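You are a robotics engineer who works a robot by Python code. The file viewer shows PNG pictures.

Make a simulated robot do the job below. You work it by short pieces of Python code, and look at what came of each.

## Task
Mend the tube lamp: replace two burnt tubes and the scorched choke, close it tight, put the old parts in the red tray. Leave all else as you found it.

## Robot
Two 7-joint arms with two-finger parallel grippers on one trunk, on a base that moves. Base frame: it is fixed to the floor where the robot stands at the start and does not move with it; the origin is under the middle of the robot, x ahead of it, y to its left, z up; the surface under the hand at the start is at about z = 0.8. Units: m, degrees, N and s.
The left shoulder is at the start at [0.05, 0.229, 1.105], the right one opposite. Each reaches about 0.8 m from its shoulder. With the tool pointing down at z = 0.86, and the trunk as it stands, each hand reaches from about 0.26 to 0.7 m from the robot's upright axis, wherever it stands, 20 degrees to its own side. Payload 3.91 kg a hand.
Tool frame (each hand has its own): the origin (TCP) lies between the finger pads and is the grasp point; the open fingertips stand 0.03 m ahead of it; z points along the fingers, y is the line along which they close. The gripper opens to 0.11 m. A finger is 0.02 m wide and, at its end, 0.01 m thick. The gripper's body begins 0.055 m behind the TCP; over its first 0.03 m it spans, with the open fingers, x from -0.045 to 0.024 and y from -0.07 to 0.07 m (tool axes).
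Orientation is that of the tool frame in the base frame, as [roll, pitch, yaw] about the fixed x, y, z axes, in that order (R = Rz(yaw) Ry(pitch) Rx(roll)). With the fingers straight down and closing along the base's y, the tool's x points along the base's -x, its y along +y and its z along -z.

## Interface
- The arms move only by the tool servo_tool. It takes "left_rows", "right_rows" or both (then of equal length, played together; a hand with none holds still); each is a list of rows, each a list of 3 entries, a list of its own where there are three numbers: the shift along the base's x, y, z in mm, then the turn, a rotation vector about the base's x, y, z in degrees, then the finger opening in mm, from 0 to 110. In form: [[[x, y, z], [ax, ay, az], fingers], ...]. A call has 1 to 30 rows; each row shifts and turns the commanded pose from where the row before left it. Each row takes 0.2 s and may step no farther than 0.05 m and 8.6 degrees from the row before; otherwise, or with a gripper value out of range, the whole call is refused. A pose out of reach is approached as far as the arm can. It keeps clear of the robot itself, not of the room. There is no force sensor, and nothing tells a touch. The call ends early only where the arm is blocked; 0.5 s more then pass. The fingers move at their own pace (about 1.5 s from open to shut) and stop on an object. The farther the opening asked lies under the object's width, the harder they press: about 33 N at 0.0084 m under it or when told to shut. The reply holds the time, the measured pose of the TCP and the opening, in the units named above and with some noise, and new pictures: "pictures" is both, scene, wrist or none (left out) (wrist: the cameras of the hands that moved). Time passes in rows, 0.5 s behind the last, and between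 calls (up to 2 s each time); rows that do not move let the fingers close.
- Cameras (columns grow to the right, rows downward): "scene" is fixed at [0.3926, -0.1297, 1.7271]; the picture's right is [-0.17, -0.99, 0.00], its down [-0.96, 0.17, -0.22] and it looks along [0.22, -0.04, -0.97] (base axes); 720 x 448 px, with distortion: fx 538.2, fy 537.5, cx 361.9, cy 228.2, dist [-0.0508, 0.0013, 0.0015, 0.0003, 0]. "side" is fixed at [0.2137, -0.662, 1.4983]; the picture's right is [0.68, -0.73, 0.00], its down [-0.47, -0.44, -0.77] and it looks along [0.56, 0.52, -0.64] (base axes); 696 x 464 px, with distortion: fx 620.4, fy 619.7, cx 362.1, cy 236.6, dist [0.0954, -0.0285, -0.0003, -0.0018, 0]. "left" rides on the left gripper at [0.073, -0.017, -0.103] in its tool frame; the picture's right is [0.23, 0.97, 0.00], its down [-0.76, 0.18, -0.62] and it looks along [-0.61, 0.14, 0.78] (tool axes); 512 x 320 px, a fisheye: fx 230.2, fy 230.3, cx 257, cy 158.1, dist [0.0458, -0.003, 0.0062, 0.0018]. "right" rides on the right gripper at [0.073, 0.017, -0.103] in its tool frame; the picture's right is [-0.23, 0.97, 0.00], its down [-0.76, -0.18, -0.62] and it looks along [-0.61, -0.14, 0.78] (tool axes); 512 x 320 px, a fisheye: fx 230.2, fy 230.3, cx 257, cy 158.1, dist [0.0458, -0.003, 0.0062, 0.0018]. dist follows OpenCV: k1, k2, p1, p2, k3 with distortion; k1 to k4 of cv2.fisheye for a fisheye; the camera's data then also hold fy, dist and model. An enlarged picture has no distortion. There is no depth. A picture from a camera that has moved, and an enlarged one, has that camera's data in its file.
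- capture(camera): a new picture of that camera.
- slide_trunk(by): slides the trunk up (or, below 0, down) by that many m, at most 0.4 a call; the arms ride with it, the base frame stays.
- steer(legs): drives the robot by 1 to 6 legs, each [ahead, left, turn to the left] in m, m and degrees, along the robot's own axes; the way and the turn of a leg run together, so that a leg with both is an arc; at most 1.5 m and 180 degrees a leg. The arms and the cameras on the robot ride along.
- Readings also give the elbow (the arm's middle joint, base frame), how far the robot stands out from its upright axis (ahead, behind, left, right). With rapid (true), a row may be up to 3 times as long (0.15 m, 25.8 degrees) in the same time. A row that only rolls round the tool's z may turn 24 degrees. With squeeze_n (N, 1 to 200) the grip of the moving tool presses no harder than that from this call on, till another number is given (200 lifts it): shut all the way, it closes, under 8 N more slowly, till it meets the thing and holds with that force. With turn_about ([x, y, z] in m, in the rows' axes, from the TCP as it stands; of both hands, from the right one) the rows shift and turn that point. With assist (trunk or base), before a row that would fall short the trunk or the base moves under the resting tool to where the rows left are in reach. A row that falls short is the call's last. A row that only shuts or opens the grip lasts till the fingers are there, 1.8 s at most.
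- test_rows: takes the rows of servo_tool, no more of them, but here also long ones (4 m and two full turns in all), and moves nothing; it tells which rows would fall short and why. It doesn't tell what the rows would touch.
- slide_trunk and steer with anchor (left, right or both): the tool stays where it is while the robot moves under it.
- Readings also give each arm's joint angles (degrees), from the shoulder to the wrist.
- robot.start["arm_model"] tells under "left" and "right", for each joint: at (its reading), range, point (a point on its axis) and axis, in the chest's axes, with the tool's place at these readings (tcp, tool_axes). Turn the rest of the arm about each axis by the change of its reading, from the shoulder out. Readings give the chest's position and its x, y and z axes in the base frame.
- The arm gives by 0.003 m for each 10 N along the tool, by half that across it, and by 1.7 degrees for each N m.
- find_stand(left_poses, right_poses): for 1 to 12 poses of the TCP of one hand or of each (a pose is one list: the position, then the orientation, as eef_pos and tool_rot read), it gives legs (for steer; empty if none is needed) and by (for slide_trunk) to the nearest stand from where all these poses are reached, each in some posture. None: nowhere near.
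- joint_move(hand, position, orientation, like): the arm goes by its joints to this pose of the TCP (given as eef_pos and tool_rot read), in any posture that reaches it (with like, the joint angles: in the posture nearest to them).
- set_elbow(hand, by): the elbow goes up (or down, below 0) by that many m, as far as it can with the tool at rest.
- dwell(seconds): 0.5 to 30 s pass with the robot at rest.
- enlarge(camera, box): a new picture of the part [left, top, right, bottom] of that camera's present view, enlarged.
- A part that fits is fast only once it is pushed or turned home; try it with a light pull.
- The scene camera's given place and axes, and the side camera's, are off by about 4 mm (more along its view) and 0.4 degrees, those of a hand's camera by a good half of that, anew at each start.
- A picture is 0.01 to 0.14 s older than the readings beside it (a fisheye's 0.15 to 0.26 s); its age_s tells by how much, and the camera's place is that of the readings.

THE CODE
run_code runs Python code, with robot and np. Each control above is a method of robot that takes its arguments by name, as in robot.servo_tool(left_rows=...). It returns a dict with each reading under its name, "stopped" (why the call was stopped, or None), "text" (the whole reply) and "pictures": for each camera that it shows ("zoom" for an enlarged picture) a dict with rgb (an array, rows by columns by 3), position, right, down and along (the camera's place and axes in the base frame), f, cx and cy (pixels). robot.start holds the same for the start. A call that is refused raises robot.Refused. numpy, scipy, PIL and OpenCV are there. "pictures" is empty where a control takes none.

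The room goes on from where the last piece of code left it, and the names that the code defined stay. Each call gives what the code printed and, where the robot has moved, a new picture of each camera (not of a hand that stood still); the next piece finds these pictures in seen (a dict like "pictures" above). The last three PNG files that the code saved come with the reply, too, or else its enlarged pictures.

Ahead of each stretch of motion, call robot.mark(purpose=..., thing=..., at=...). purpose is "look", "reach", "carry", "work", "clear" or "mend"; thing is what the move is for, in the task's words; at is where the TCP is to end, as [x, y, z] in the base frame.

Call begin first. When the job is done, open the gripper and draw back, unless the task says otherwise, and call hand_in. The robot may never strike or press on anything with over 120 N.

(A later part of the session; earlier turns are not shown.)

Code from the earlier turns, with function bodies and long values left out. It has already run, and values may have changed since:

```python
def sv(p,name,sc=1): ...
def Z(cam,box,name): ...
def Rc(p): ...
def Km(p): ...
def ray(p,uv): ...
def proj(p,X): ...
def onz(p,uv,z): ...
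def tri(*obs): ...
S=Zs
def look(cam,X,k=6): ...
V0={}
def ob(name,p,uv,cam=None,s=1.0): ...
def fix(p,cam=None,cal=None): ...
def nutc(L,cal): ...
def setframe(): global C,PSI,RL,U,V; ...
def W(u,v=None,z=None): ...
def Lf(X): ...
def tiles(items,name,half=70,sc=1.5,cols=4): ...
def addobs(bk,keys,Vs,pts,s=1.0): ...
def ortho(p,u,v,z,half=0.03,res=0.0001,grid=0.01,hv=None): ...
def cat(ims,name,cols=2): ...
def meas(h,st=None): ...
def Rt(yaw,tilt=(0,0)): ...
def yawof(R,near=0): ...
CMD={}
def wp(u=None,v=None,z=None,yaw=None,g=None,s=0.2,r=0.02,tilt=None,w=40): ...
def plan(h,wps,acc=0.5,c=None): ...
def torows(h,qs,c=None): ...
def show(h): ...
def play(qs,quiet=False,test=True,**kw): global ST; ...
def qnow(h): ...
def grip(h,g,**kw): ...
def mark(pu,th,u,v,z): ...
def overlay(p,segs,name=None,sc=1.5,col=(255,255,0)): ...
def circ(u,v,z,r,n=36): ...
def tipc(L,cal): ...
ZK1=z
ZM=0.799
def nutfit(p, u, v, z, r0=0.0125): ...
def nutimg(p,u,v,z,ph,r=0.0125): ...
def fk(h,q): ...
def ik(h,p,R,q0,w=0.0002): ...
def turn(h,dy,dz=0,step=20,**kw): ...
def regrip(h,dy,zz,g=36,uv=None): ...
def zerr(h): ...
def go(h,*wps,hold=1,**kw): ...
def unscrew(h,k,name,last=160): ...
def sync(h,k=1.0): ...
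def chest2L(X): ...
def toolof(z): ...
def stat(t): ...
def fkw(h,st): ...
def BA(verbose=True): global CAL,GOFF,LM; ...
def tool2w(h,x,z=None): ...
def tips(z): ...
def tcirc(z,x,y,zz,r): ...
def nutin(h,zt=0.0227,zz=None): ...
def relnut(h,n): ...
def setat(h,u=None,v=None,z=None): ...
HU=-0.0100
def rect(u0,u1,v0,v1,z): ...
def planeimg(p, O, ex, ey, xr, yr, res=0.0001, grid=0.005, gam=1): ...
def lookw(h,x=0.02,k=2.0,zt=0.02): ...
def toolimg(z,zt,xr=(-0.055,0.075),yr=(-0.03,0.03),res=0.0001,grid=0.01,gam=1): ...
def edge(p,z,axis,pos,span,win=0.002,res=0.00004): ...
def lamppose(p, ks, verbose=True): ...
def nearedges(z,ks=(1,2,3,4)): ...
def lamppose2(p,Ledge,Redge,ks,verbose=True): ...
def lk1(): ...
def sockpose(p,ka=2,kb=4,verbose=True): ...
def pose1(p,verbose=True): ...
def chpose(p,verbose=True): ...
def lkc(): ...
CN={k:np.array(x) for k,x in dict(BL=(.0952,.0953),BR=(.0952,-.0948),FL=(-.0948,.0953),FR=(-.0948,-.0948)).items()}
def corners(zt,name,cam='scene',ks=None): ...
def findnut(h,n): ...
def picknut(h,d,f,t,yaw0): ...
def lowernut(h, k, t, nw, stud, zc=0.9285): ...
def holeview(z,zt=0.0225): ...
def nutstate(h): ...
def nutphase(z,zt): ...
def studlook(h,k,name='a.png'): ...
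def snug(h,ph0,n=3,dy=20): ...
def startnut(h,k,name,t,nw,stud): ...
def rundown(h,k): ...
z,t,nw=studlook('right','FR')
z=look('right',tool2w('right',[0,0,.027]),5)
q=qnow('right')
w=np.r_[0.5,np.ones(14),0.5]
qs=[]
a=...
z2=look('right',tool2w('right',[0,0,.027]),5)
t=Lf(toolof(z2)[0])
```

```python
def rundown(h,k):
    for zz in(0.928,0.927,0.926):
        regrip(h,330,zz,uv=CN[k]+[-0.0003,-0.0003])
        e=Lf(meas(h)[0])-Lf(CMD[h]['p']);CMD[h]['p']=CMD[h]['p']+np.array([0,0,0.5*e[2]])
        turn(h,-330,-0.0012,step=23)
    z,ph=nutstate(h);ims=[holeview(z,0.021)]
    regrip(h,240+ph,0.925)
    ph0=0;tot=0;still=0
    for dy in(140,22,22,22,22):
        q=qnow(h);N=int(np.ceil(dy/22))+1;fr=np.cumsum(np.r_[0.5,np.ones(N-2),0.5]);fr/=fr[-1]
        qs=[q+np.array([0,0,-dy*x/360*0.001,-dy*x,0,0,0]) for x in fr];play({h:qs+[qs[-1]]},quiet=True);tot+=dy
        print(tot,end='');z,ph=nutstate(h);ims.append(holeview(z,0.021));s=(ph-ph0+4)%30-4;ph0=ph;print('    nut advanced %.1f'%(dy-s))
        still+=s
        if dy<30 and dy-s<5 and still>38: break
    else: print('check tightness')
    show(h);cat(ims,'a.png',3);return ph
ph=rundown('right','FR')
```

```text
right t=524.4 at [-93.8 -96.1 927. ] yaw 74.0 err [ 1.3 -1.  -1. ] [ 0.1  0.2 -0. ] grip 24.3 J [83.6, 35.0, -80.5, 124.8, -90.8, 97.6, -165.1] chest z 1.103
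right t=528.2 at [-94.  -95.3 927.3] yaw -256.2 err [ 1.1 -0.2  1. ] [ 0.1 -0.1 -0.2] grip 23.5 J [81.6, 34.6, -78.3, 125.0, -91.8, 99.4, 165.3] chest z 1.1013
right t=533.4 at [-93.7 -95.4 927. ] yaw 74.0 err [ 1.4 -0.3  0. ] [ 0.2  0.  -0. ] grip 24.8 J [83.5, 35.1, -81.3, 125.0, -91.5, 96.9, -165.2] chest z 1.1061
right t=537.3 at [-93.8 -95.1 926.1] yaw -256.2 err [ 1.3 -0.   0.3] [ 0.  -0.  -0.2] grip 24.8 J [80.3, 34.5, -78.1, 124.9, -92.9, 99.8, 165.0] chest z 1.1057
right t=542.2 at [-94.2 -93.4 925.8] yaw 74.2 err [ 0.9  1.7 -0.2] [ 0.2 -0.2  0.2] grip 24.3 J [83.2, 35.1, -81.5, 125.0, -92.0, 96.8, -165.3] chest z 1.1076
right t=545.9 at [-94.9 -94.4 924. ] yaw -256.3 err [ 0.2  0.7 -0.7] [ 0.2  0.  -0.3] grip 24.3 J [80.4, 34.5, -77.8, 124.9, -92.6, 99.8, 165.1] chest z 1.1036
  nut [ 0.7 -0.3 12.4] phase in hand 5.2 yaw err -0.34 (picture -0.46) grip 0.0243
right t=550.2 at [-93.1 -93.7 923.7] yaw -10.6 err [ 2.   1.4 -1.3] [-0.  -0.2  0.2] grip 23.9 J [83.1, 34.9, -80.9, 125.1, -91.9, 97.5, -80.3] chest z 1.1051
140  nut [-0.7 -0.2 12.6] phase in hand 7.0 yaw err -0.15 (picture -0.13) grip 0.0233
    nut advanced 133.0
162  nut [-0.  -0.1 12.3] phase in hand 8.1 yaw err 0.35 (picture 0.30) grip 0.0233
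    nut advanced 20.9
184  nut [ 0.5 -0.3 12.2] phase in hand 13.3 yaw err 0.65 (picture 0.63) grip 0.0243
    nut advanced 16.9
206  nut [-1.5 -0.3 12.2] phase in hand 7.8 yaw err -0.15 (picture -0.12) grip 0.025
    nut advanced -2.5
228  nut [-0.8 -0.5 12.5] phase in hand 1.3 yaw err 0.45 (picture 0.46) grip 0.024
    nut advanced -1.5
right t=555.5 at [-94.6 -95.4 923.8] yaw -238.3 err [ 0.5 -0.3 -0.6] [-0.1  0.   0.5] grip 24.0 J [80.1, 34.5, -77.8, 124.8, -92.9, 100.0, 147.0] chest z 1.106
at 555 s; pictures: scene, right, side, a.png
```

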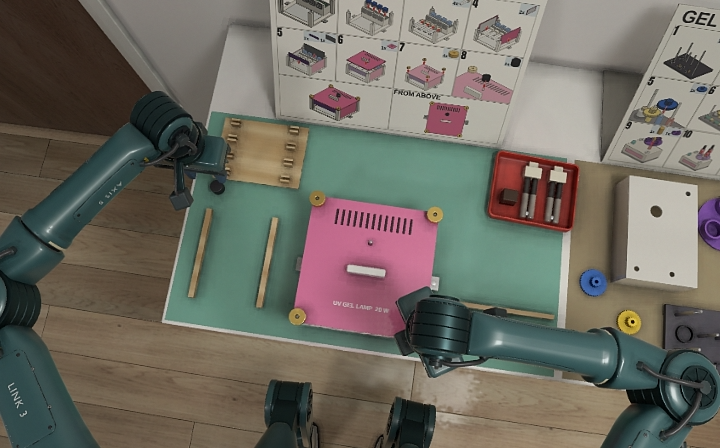

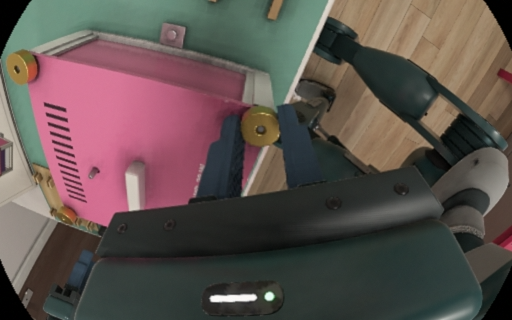

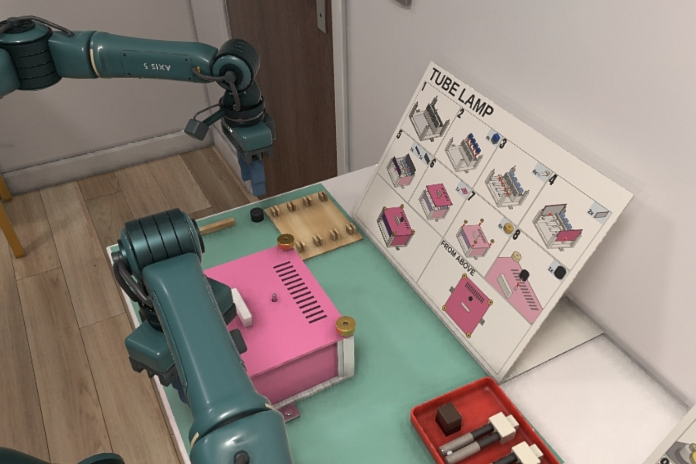

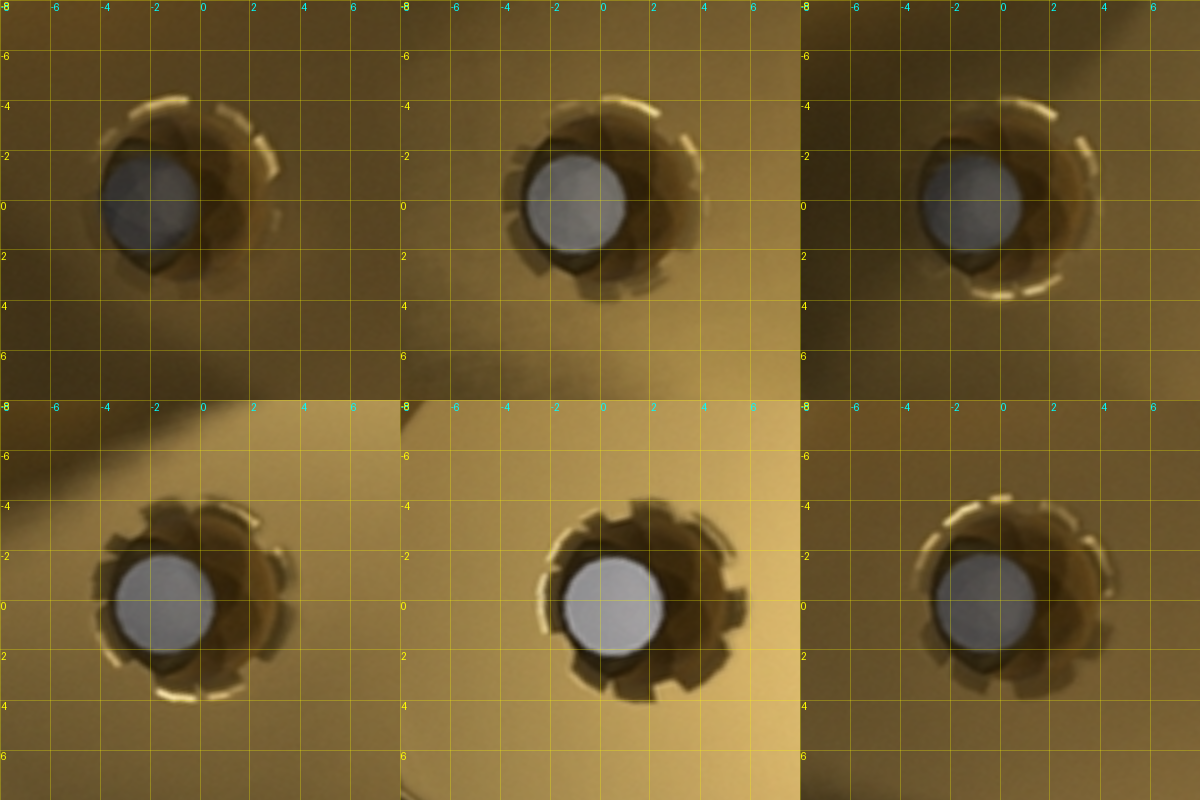

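```python
mark('clear','front-right nut of the lamp',0.02,-0.37,0.98)
grip('right',44)
setat('left',u=Lf(CMD['left']['p'])[0]+0.0015,v=Lf(CMD['left']['p'])[1]-0.0007)
KP=(0.1162,0.289);ZK=ZM+0.0158
mark('reach','knob of the lamp',*KP,0.831)
qr=plan('right',[wp(z=0.965,s=0.12,r=0.015),wp(0.02,-0.37,0.98,-180,110)])
ql=plan('left',[wp(*KP,0.875,s=0.08,r=0.01),wp(z=0.854,s=0.05)])
ql=[qnow('left')]*max(0,len(qr)-len(ql)-2)+ql
play({'left':ql+[ql[-1]]*2,'right':qr})
z=look('left',W(*KP,ZK),5);t=Lf(toolof(z)[0]);print(t)
ortho(z,*KP,ZK,half=0.022,res=0.00007,grid=0.005).save('a.png')
toolimg(ZK1,0.0165,xr=(-0.02,0.028),yr=(-0.02,0.02),res=0.00007,grid=0.005,gam=.6).save('b.png')
```

```text
right t=556.0 at [-93.5 -94.8 924.3] yaw -238.9 err [ 1.6  0.3 -0.1] [ 0.1  0.1 -0.1] grip 43.9 J [80.2, 34.3, -77.8, 124.6, -92.9, 100.0, 147.5] chest z 1.106
left t=558.7 at [118.2 287.2 855.1] yaw 0.2 err [ 2.  -1.8  1.1] [ 0.2 -0.1  0.2] grip 40.5 J [86.6, 44.9, -95.1, 77.3, -90.9, 82.2, -146.6] chest z 1.1002
right t=558.7 at [  20.2 -370.3  980.6] yaw -180.1 err [ 0.2 -0.3  0.6] [ 0.1  0.1 -0.1] grip 107.9 J [86.3, 65.6, -72.9, 97.4, -89.4, 104.0, 31.3] chest z 1.1002
[0.1177 0.2886 0.8566]
at 559 s; pictures: scene, right, left, side, a.png, b.png
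```

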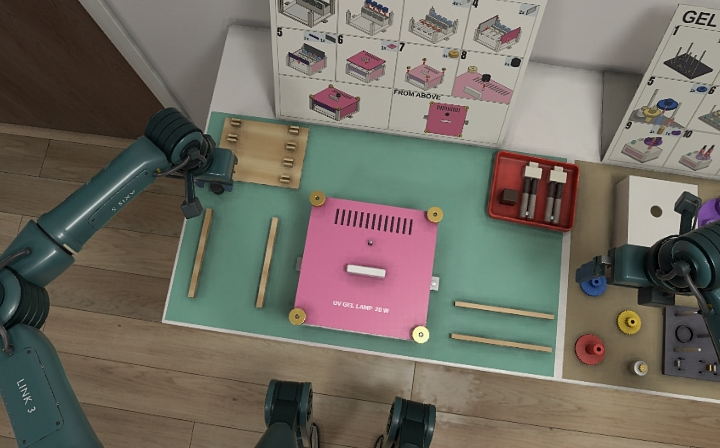

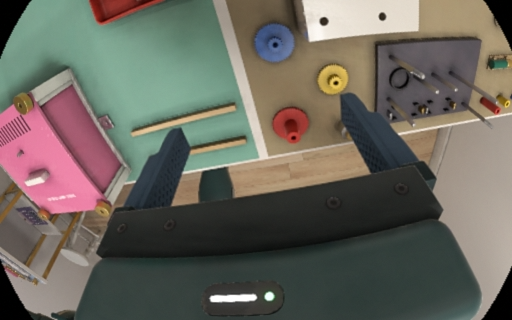

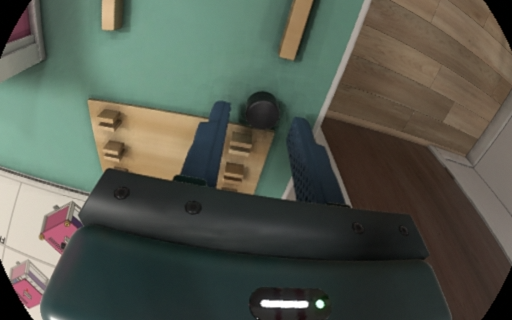

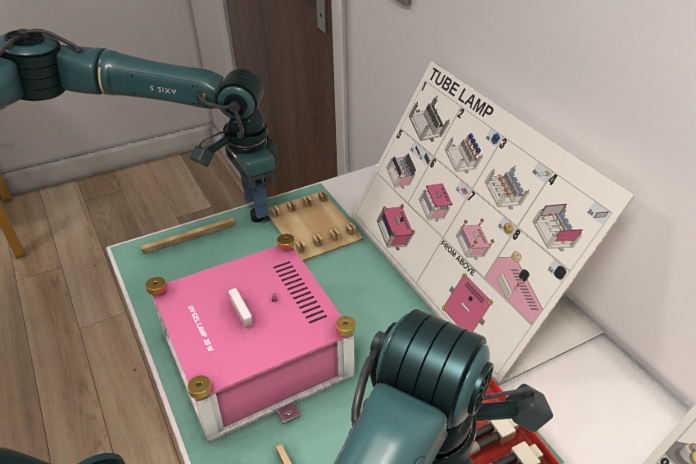

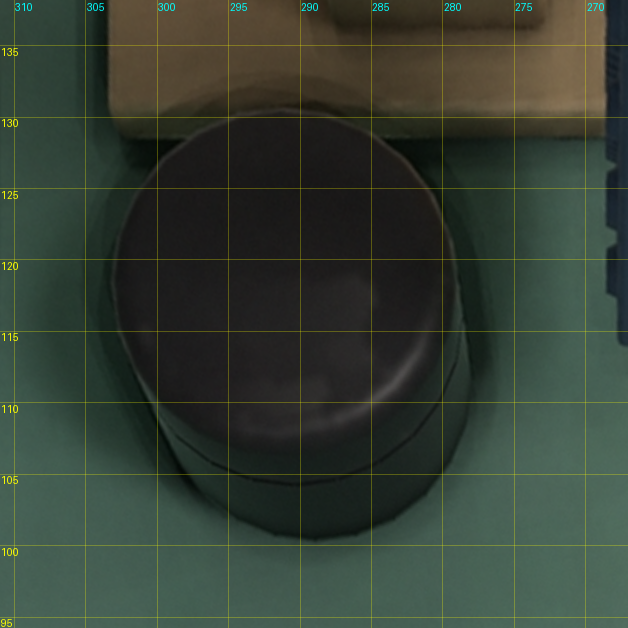

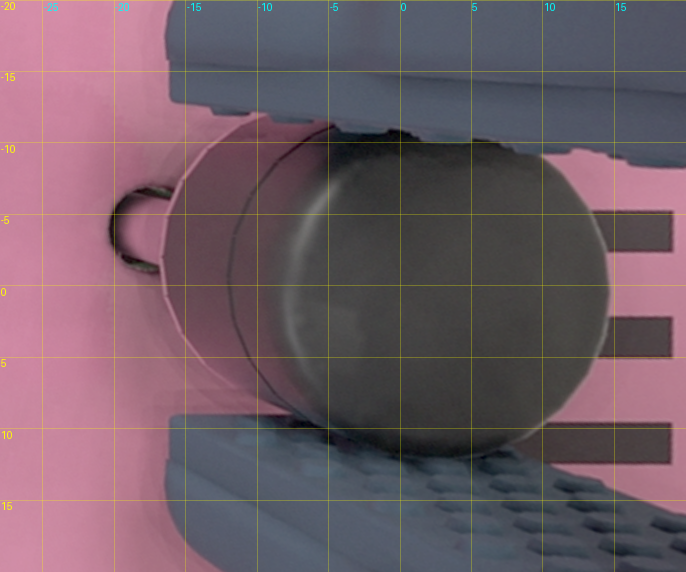

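```python
setat('left',0.1177,0.2886,0.8558)
go('left',wp(0.1183,0.291,0.845,g=36,s=0.04,r=0.003),wp(z=0.8318,s=0.04))
grip('left',0)
KU,KV=0.0369,0.0005
mark('carry','knob to its shaft on the lid',KU,KV,0.922)
go('left',wp(z=0.90,s=0.12,r=0.02),wp(0.09,0.21,0.965,r=0.03),wp(KU,KV,0.965,r=0.006),wp(z=0.961,s=0.02),hold=2)
z=look('left',tool2w('left',[0,0,.035]),5);t=Lf(toolof(z)[0]);print(t)
cat([toolimg(p,0.0165,xr=(-0.02,0.028),yr=(-0.02,0.02),res=0.00007,grid=0.005,gam=.6) for p in(ZK1,z)],'a.png')
ortho(z,KU,KV,0.8985,half=0.012,res=0.00004,grid=0.002).save('b.png')
```

```text
left t=560.0 at [116.7 292.1 831.5] yaw 0.2 err [-1.6  1.1 -0.3] [ 0.2 -0.1  0.2] grip 36.1 J [84.2, 44.7, -95.6, 75.9, -91.9, 79.6, -147.5] chest z 1.1002
left t=560.8 at [117.2 292.1 832.9] yaw 0.2 err [-1.1  1.1  1.1] [ 0.2 -0.1  0.2] grip 22.9 J [84.3, 44.7, -95.6, 76.0, -91.9, 79.7, -147.4] chest z 1.1002
left t=564.1 at [ 35.8  -1.1 959.2] yaw 0.2 err [-1.1 -1.6 -1.8] [ 0.2 -0.1  0.2] grip 22.9 J [94.9, 13.1, -88.8, 85.1, -85.6, 92.9, -107.0] chest z 1.108
[ 0.0364 -0.0014  0.9603]
at 564 s; pictures: scene, left, side, a.png, b.png
```

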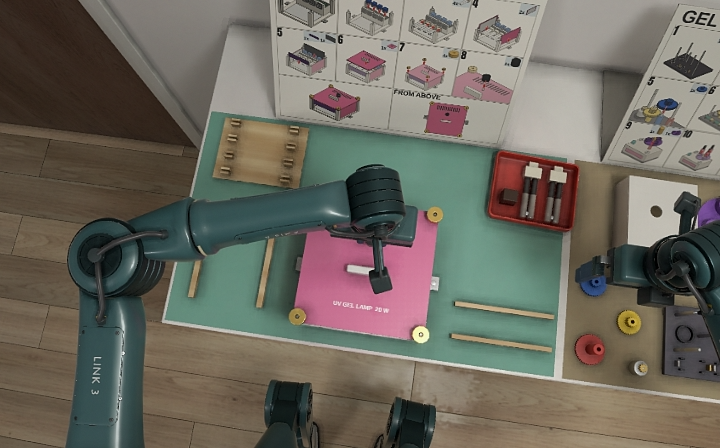

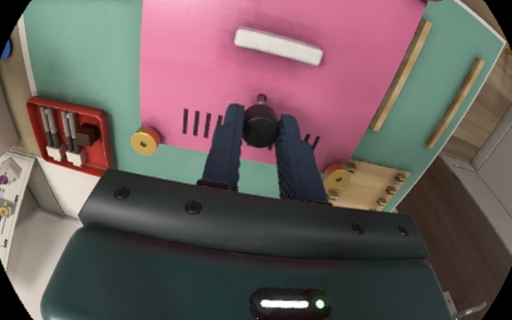

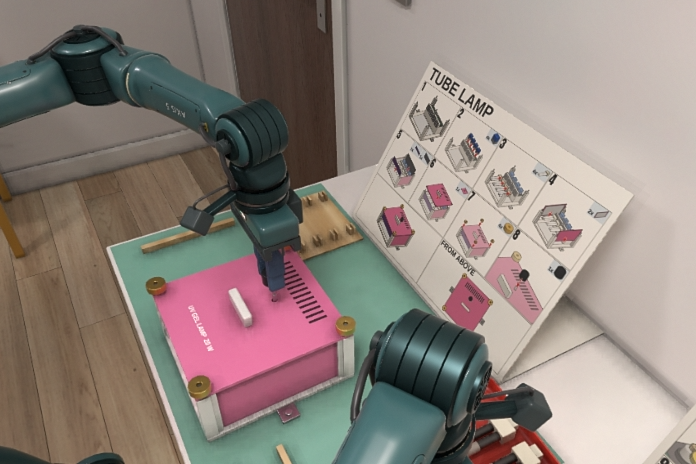

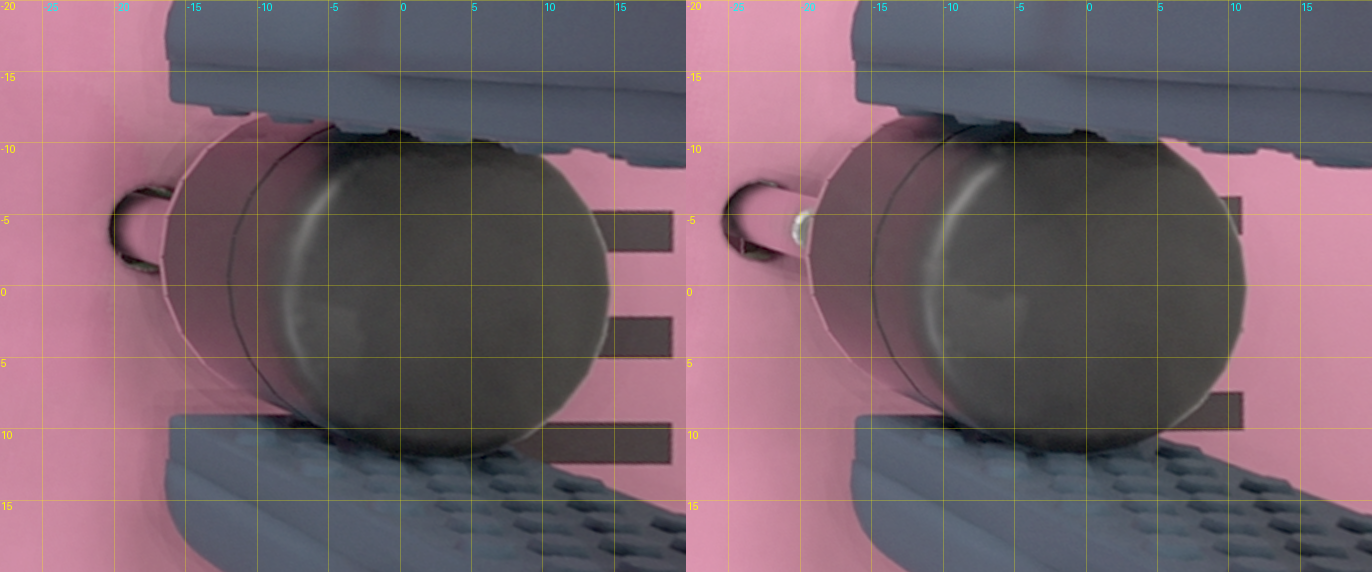

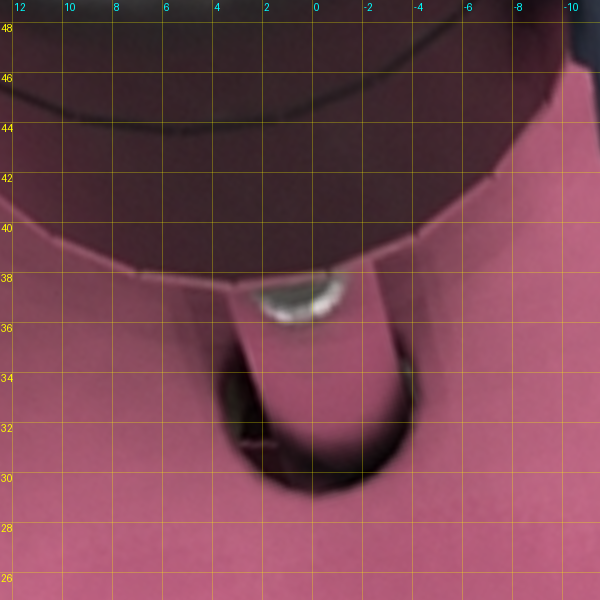

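```python
def lidpose(p):
    # tool position from the handle's top face: its two ends and its far edge
    zb=0.905;L=edge(p,zb,'v',0.030,(HU-0.003,HU+0.003),0.003);Rr=edge(p,zb,'v',-0.030,(HU-0.003,HU+0.003),0.003);n0=edge(p,zb,'u',HU+0.006,(-0.02,0.02),0.003)
    t=Lf(toolof(p)[0]);print('edges',np.round(np.array([L,Rr,n0])*1000,2),'reading',(t*1000).round(1));return t-np.array([n0-HU-0.006,(L+Rr)/2,0])
h0=look('left',W(HU,0,0.905),3.2);A=lidpose(h0)
setat('left',KU-0.0016,KV-0.00195,0.960)
go('left',wp(KU,KV,0.948,s=0.03,r=0.003),wp(z=0.9345,s=0.03),hold=2)
h1=look('left',W(HU,0,0.905),3.2);B=lidpose(h1);print('moved',((B-A)*1000).round(2))
cat([ortho(p,HU+0.005,0,0.905,half=0.02,hv=0.04,res=0.0001,grid=0.005) for p in(h0,h1)],'a.png',1)
```

```text
edges [ 31.3  -28.9   -3.86] reading [ 36.4  -1.4 960.3]
left t=566.0 at [ 37.3   2.6 935.8] yaw 0.2 err [0.4 2.1 1.3] [ 0.2 -0.1  0.2] grip 22.9 J [92.7, 13.9, -90.3, 85.9, -87.6, 90.7, -107.1] chest z 1.108
edges [ 30.98 -29.06  -4.02] reading [ 36.6   2.9 935.1]
moved [  0.42   4.48 -25.19]
at 566 s; pictures: scene, left, side, a.png
```

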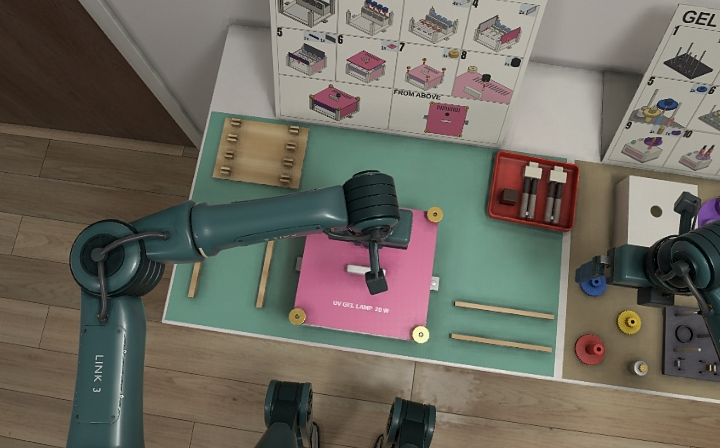

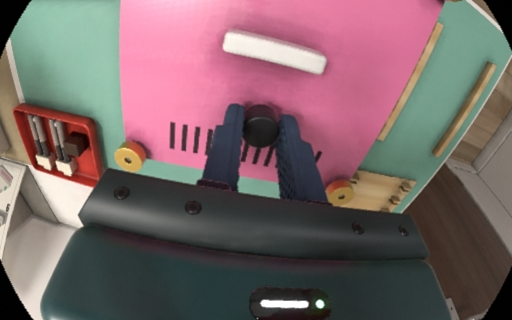

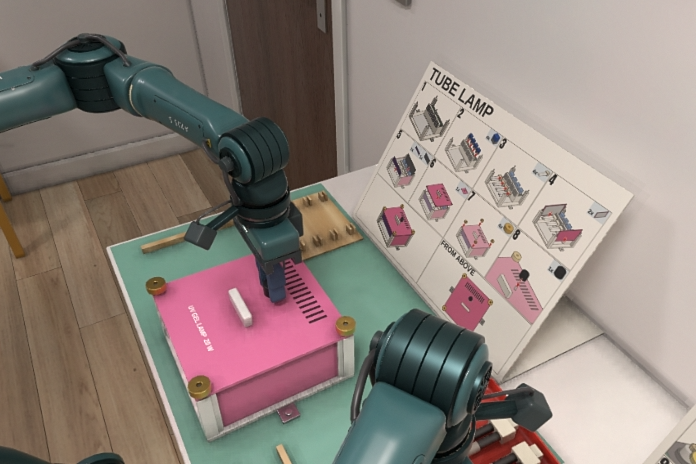

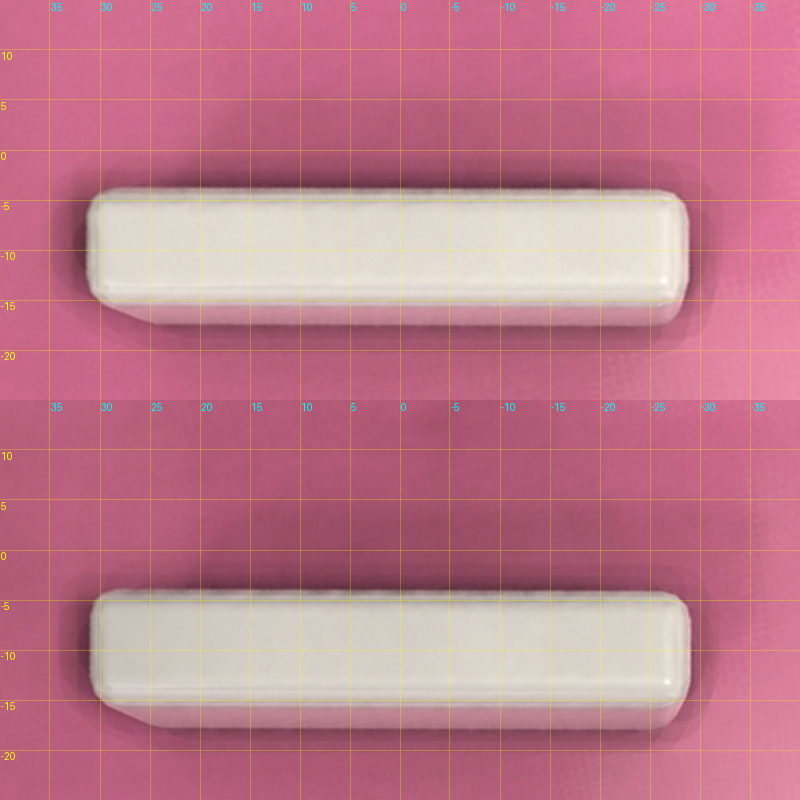

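```python
TG=A[:2]+np.array([0.0015,0.00195])
for i in range(2):
    e=TG-B[:2];print('left to go',(e*1000).round(2))
    if np.abs(e).max()<0.0006: break
    q=qnow('left');go('left',wp(q[0]+e[0],q[1]+e[1],q[2]-0.001,s=0.01),hold=2)
    h1=look('left',W(HU,0,0.905),3.2);B=lidpose(h1)
print('left to go',((TG-B[:2])*1000).round(2))
```

```text
left to go [ 1.08 -2.53]
left t=567.1 at [ 39.2  -0.3 935.1] yaw 0.2 err [1.2 1.8 1.6] [0.2 0.  0.2] grip 22.9 J [92.5, 13.3, -90.3, 85.0, -87.7, 90.6, -107.4] chest z 1.108
edges [ 32.14 -28.66  -3.78] reading [ 38.5   0.4 935.3]
left to go [-0.56  0.71]
left t=568.0 at [ 37.4   1.1 933.3] yaw 0.2 err [-0.   2.5  0.8] [ 0.2 -0.1  0.2] grip 22.9 J [92.4, 13.5, -90.4, 85.5, -87.7, 90.5, -107.2] chest z 1.108
edges [ 30.34 -29.58  -3.66] reading [ 37.8   0.1 932.6]
left to go [ 0.33 -0.36]
at 568 s; pictures: scene, side, 1041_zoom.png, 1045_zoom.png
```

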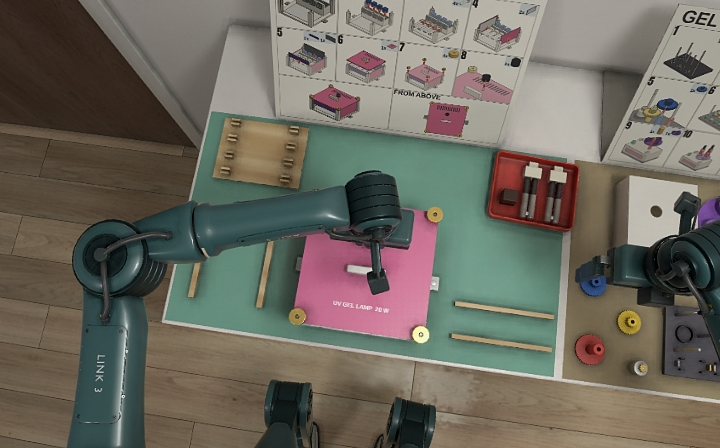

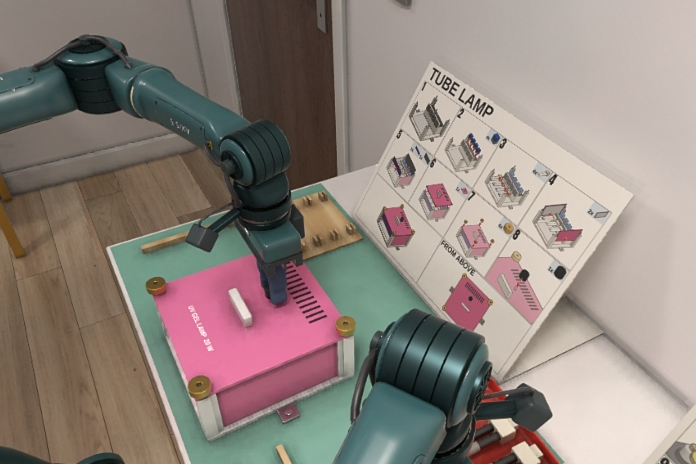

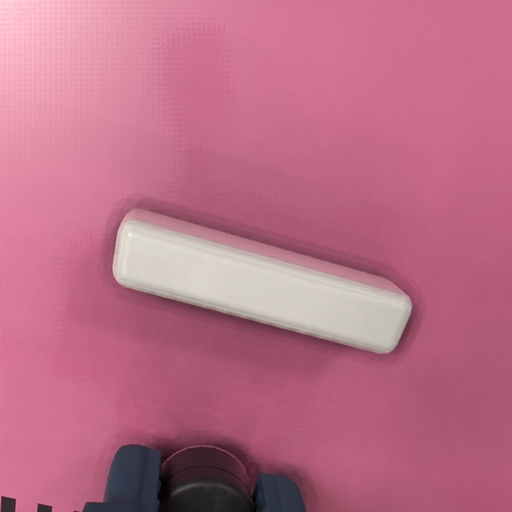

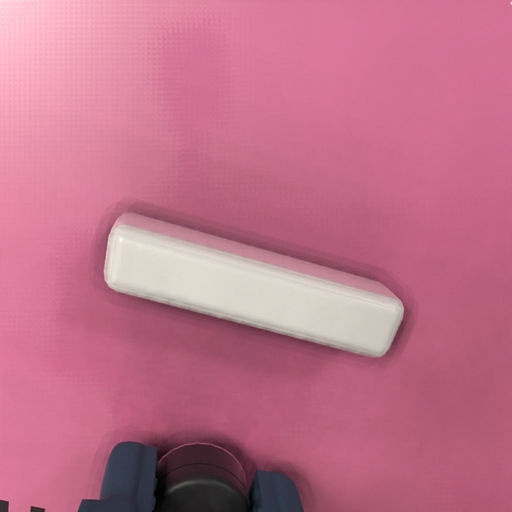

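```python
setat('left',z=0.9331)
mark('work','knob on its shaft',KU,KV,0.922)
go('left',wp(z=0.9222-0.005,s=0.012),hold=2)
z=look('left',tool2w('left',[0,0,.03]),5);t=Lf(toolof(z)[0]);print(t)
cat([toolimg(p,0.0165,xr=(-0.02,0.028),yr=(-0.02,0.02),res=0.00007,grid=0.005,gam=.6) for p in(ZK1,z)],'a.png')
h1=look('left',W(HU,0,0.905),3.2);B=lidpose(h1);print((TG-B[:2])*1000)
a=look('side',W(KU,KV,0.9),6);overlay(a,[circ(KU,KV,0.905,0.012),circ(KU,KV,0.889,0.012)],'b.png',1.3)
```

```text
left t=570.3 at [ 38.3   0.4 922.8] yaw 0.4 err [0.9 1.7 5.6] [0.  0.  0.4] grip 22.9 J [91.4, 13.5, -91.0, 85.3, -88.7, 89.4, -107.3] chest z 1.1064
[0.0394 0.0009 0.9223]
edges [ 31.9  -28.22  -2.42] reading [ 39.4   0.9 922.3]
[-0.0295  0.3301]
at 570 s; pictures: scene, left, side, a.png, b.png
```

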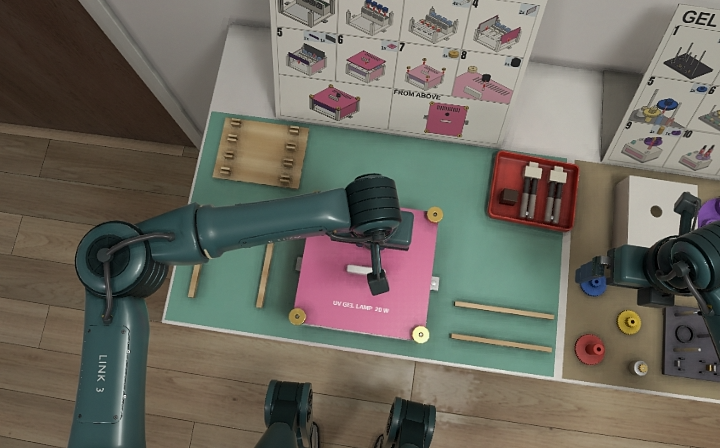

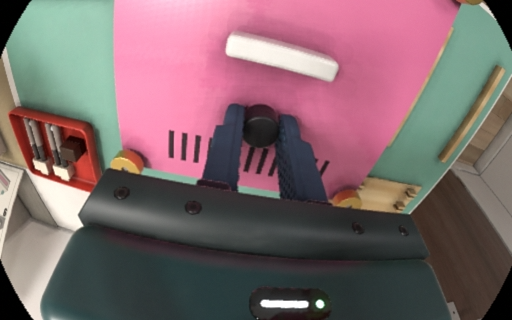

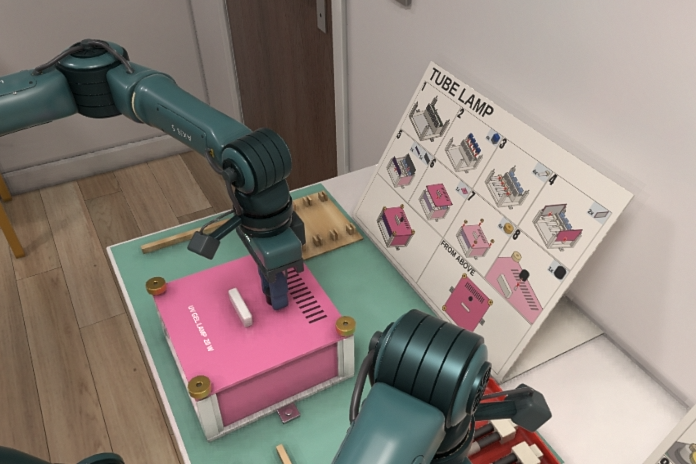

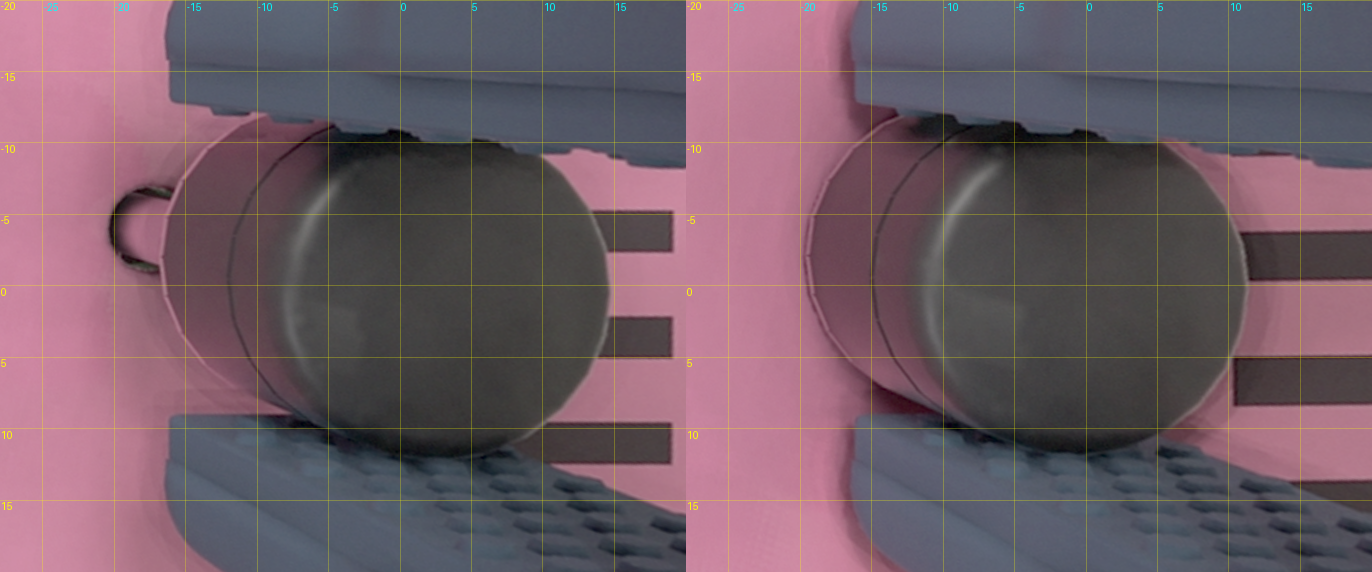

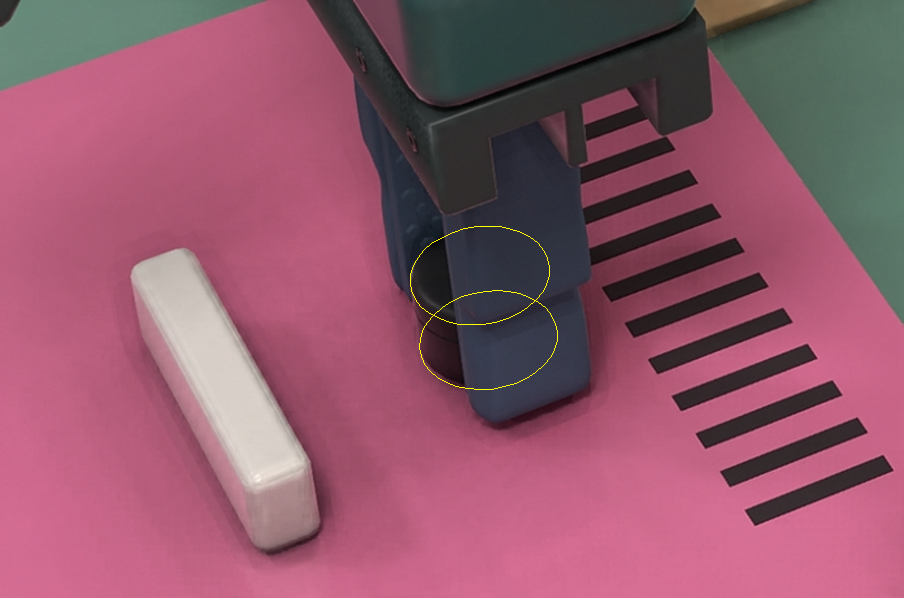

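```python
go('left',wp(z=0.9222+0.0015,s=0.015),hold=2)
h2=look('left',W(HU,0,0.905),3.2);B2=lidpose(h2)
assert B2[2]<0.9233
mark('clear','knob on its shaft',0.0,0.27,1.02)
grip('left',44)
go('left',wp(z=0.975,s=0.12,r=0.02),wp(0.0,0.27,1.02,g=110))
F1=Z('side',[170,220,370,450],'c.png');F1['cam']='side'
F2=Z('scene',[270,185,460,350],'c.png');F2['cam']='scene'
a=look('side',W(KU,KV,0.9),6)
cat([ortho(p,KU,KV,0.905,half=0.025,hv=0.035,res=0.0001,grid=0.005) for p in(S['s_lamp'],F1)],'a.png')
ims=[]
for k in('BL','BR'): ims+=[ortho(p,*CN[k],0.9026,half=0.016,res=0.0001,grid=0.005) for p in(V0['side',k],look('side',W(*CN[k],0.9),6))]
for k in('FL','FR'): ims+=[ortho(look('side',W(*CN[k],0.9),6),*CN[k],0.9026,half=0.016,res=0.0001,grid=0.005)]
cat(ims,'b.png',4)
Z('scene',[175,110,600,370],'c.png')
for k in CN: print(k,np.round(nutfit(look('scene',W(*CN[k],0.9),6),*CN[k],0.9026),4))
```

```text
left t=571.8 at [ 38.4   0.3 922.8] yaw 0.4 err [ 1.   1.6 -0.9] [0.1 0.  0.4] grip 22.9 J [91.5, 13.6, -91.0, 85.6, -88.7, 89.5, -107.1] chest z 1.108
edges [ 31.9  -28.22  -2.42] reading [ 39.4   0.9 922.4]
left t=572.6 at [ 36.4   1.  923.6] yaw 0.4 err [-1.   2.3 -0.1] [0.1 0.  0.4] grip 44.0 J [91.5, 13.7, -90.9, 85.9, -88.6, 89.6, -107.0] chest z 1.108
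left t=575.4 at [   1.2  272.3 1020.3] yaw 0.3 err [1.2 2.3 0.3] [-0.2 -0.3  0.3] grip 107.7 J [100.1, 58.8, -83.1, 106.7, -80.4, 103.1, -129.8] chest z 1.1048
BL [ 0.0952  0.0953  0.0125 13.4382]
BR [ 0.0953 -0.0948  0.0125 23.3854]
FL [-0.0948  0.0955  0.0125  6.7637]
FR [-0.0949 -0.0947  0.0126  2.6447]
at 575 s; pictures: scene, left, side, a.png, b.png, c.png
```

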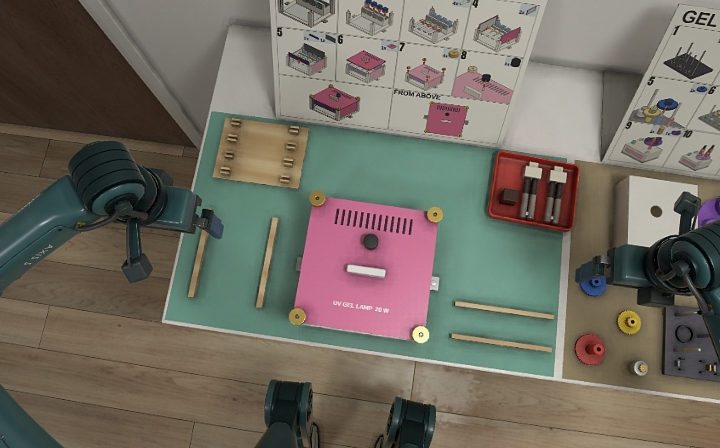

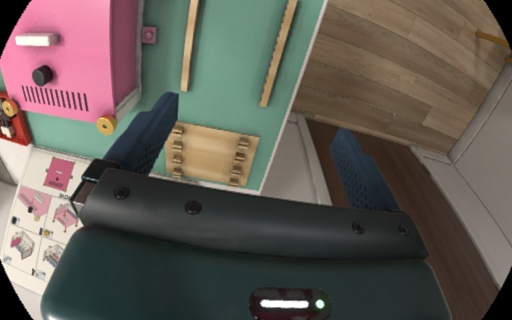

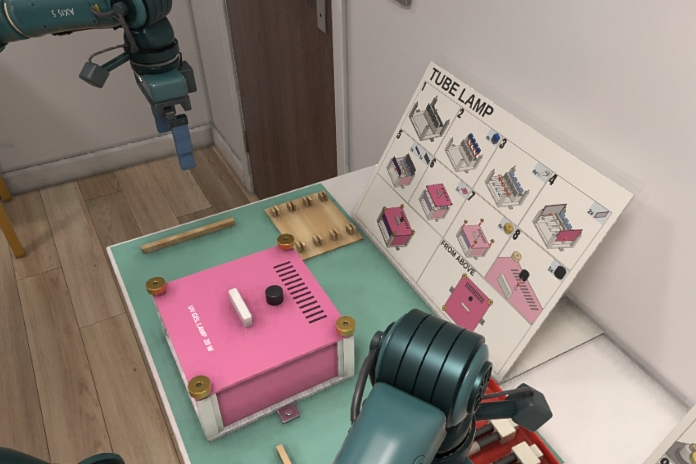

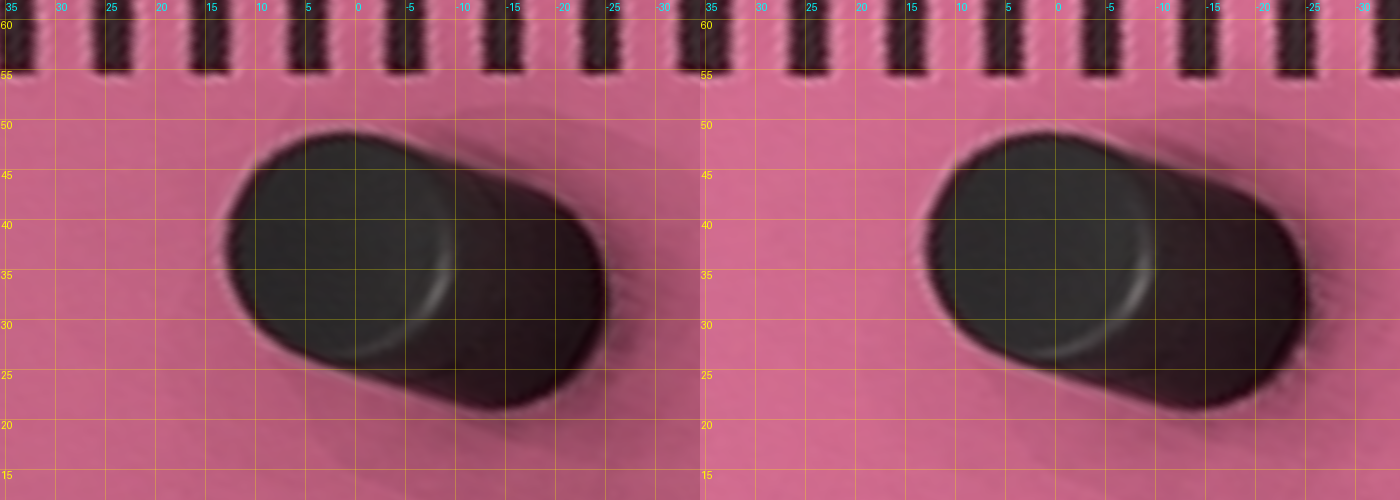

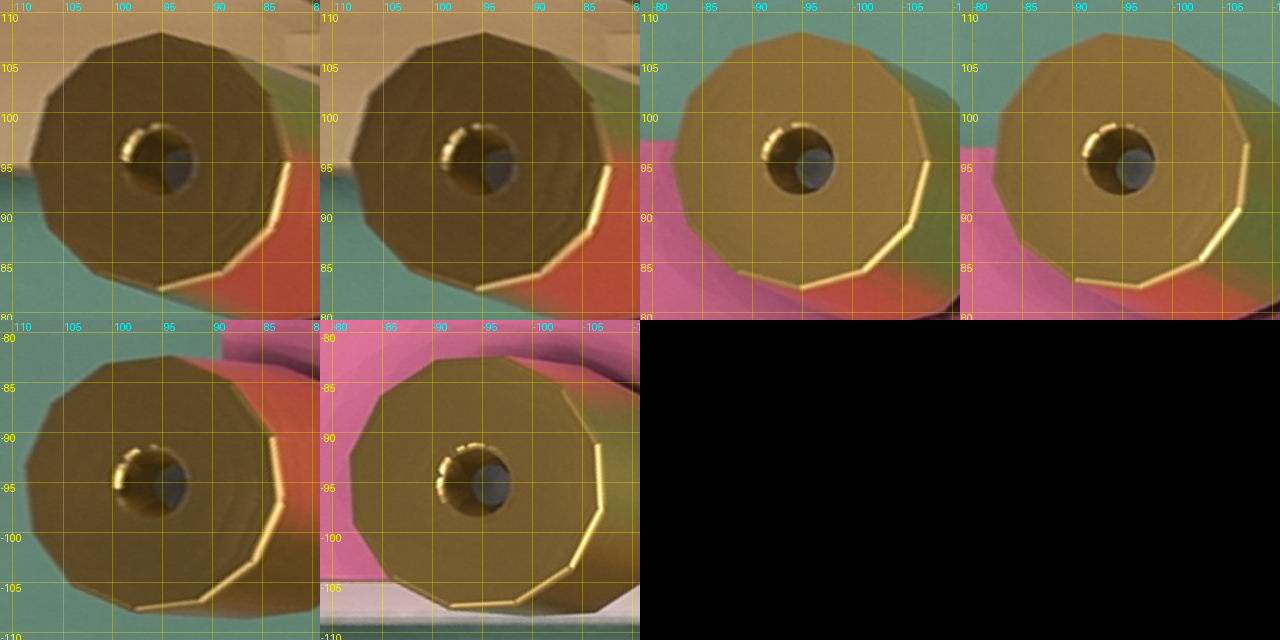

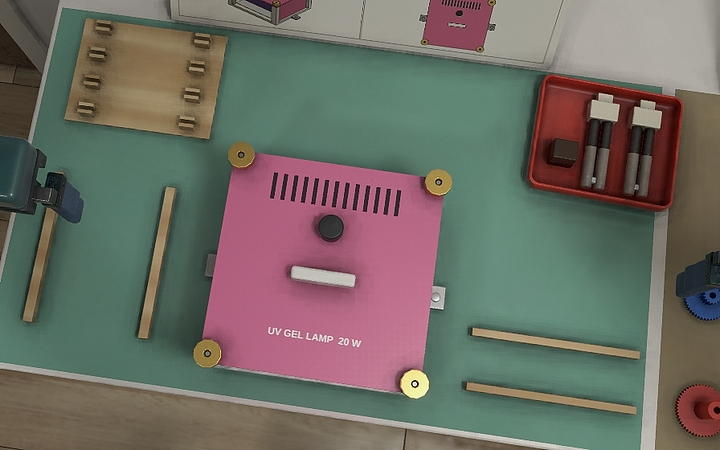

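Request:
hand_in()

```text
Handed in.
```

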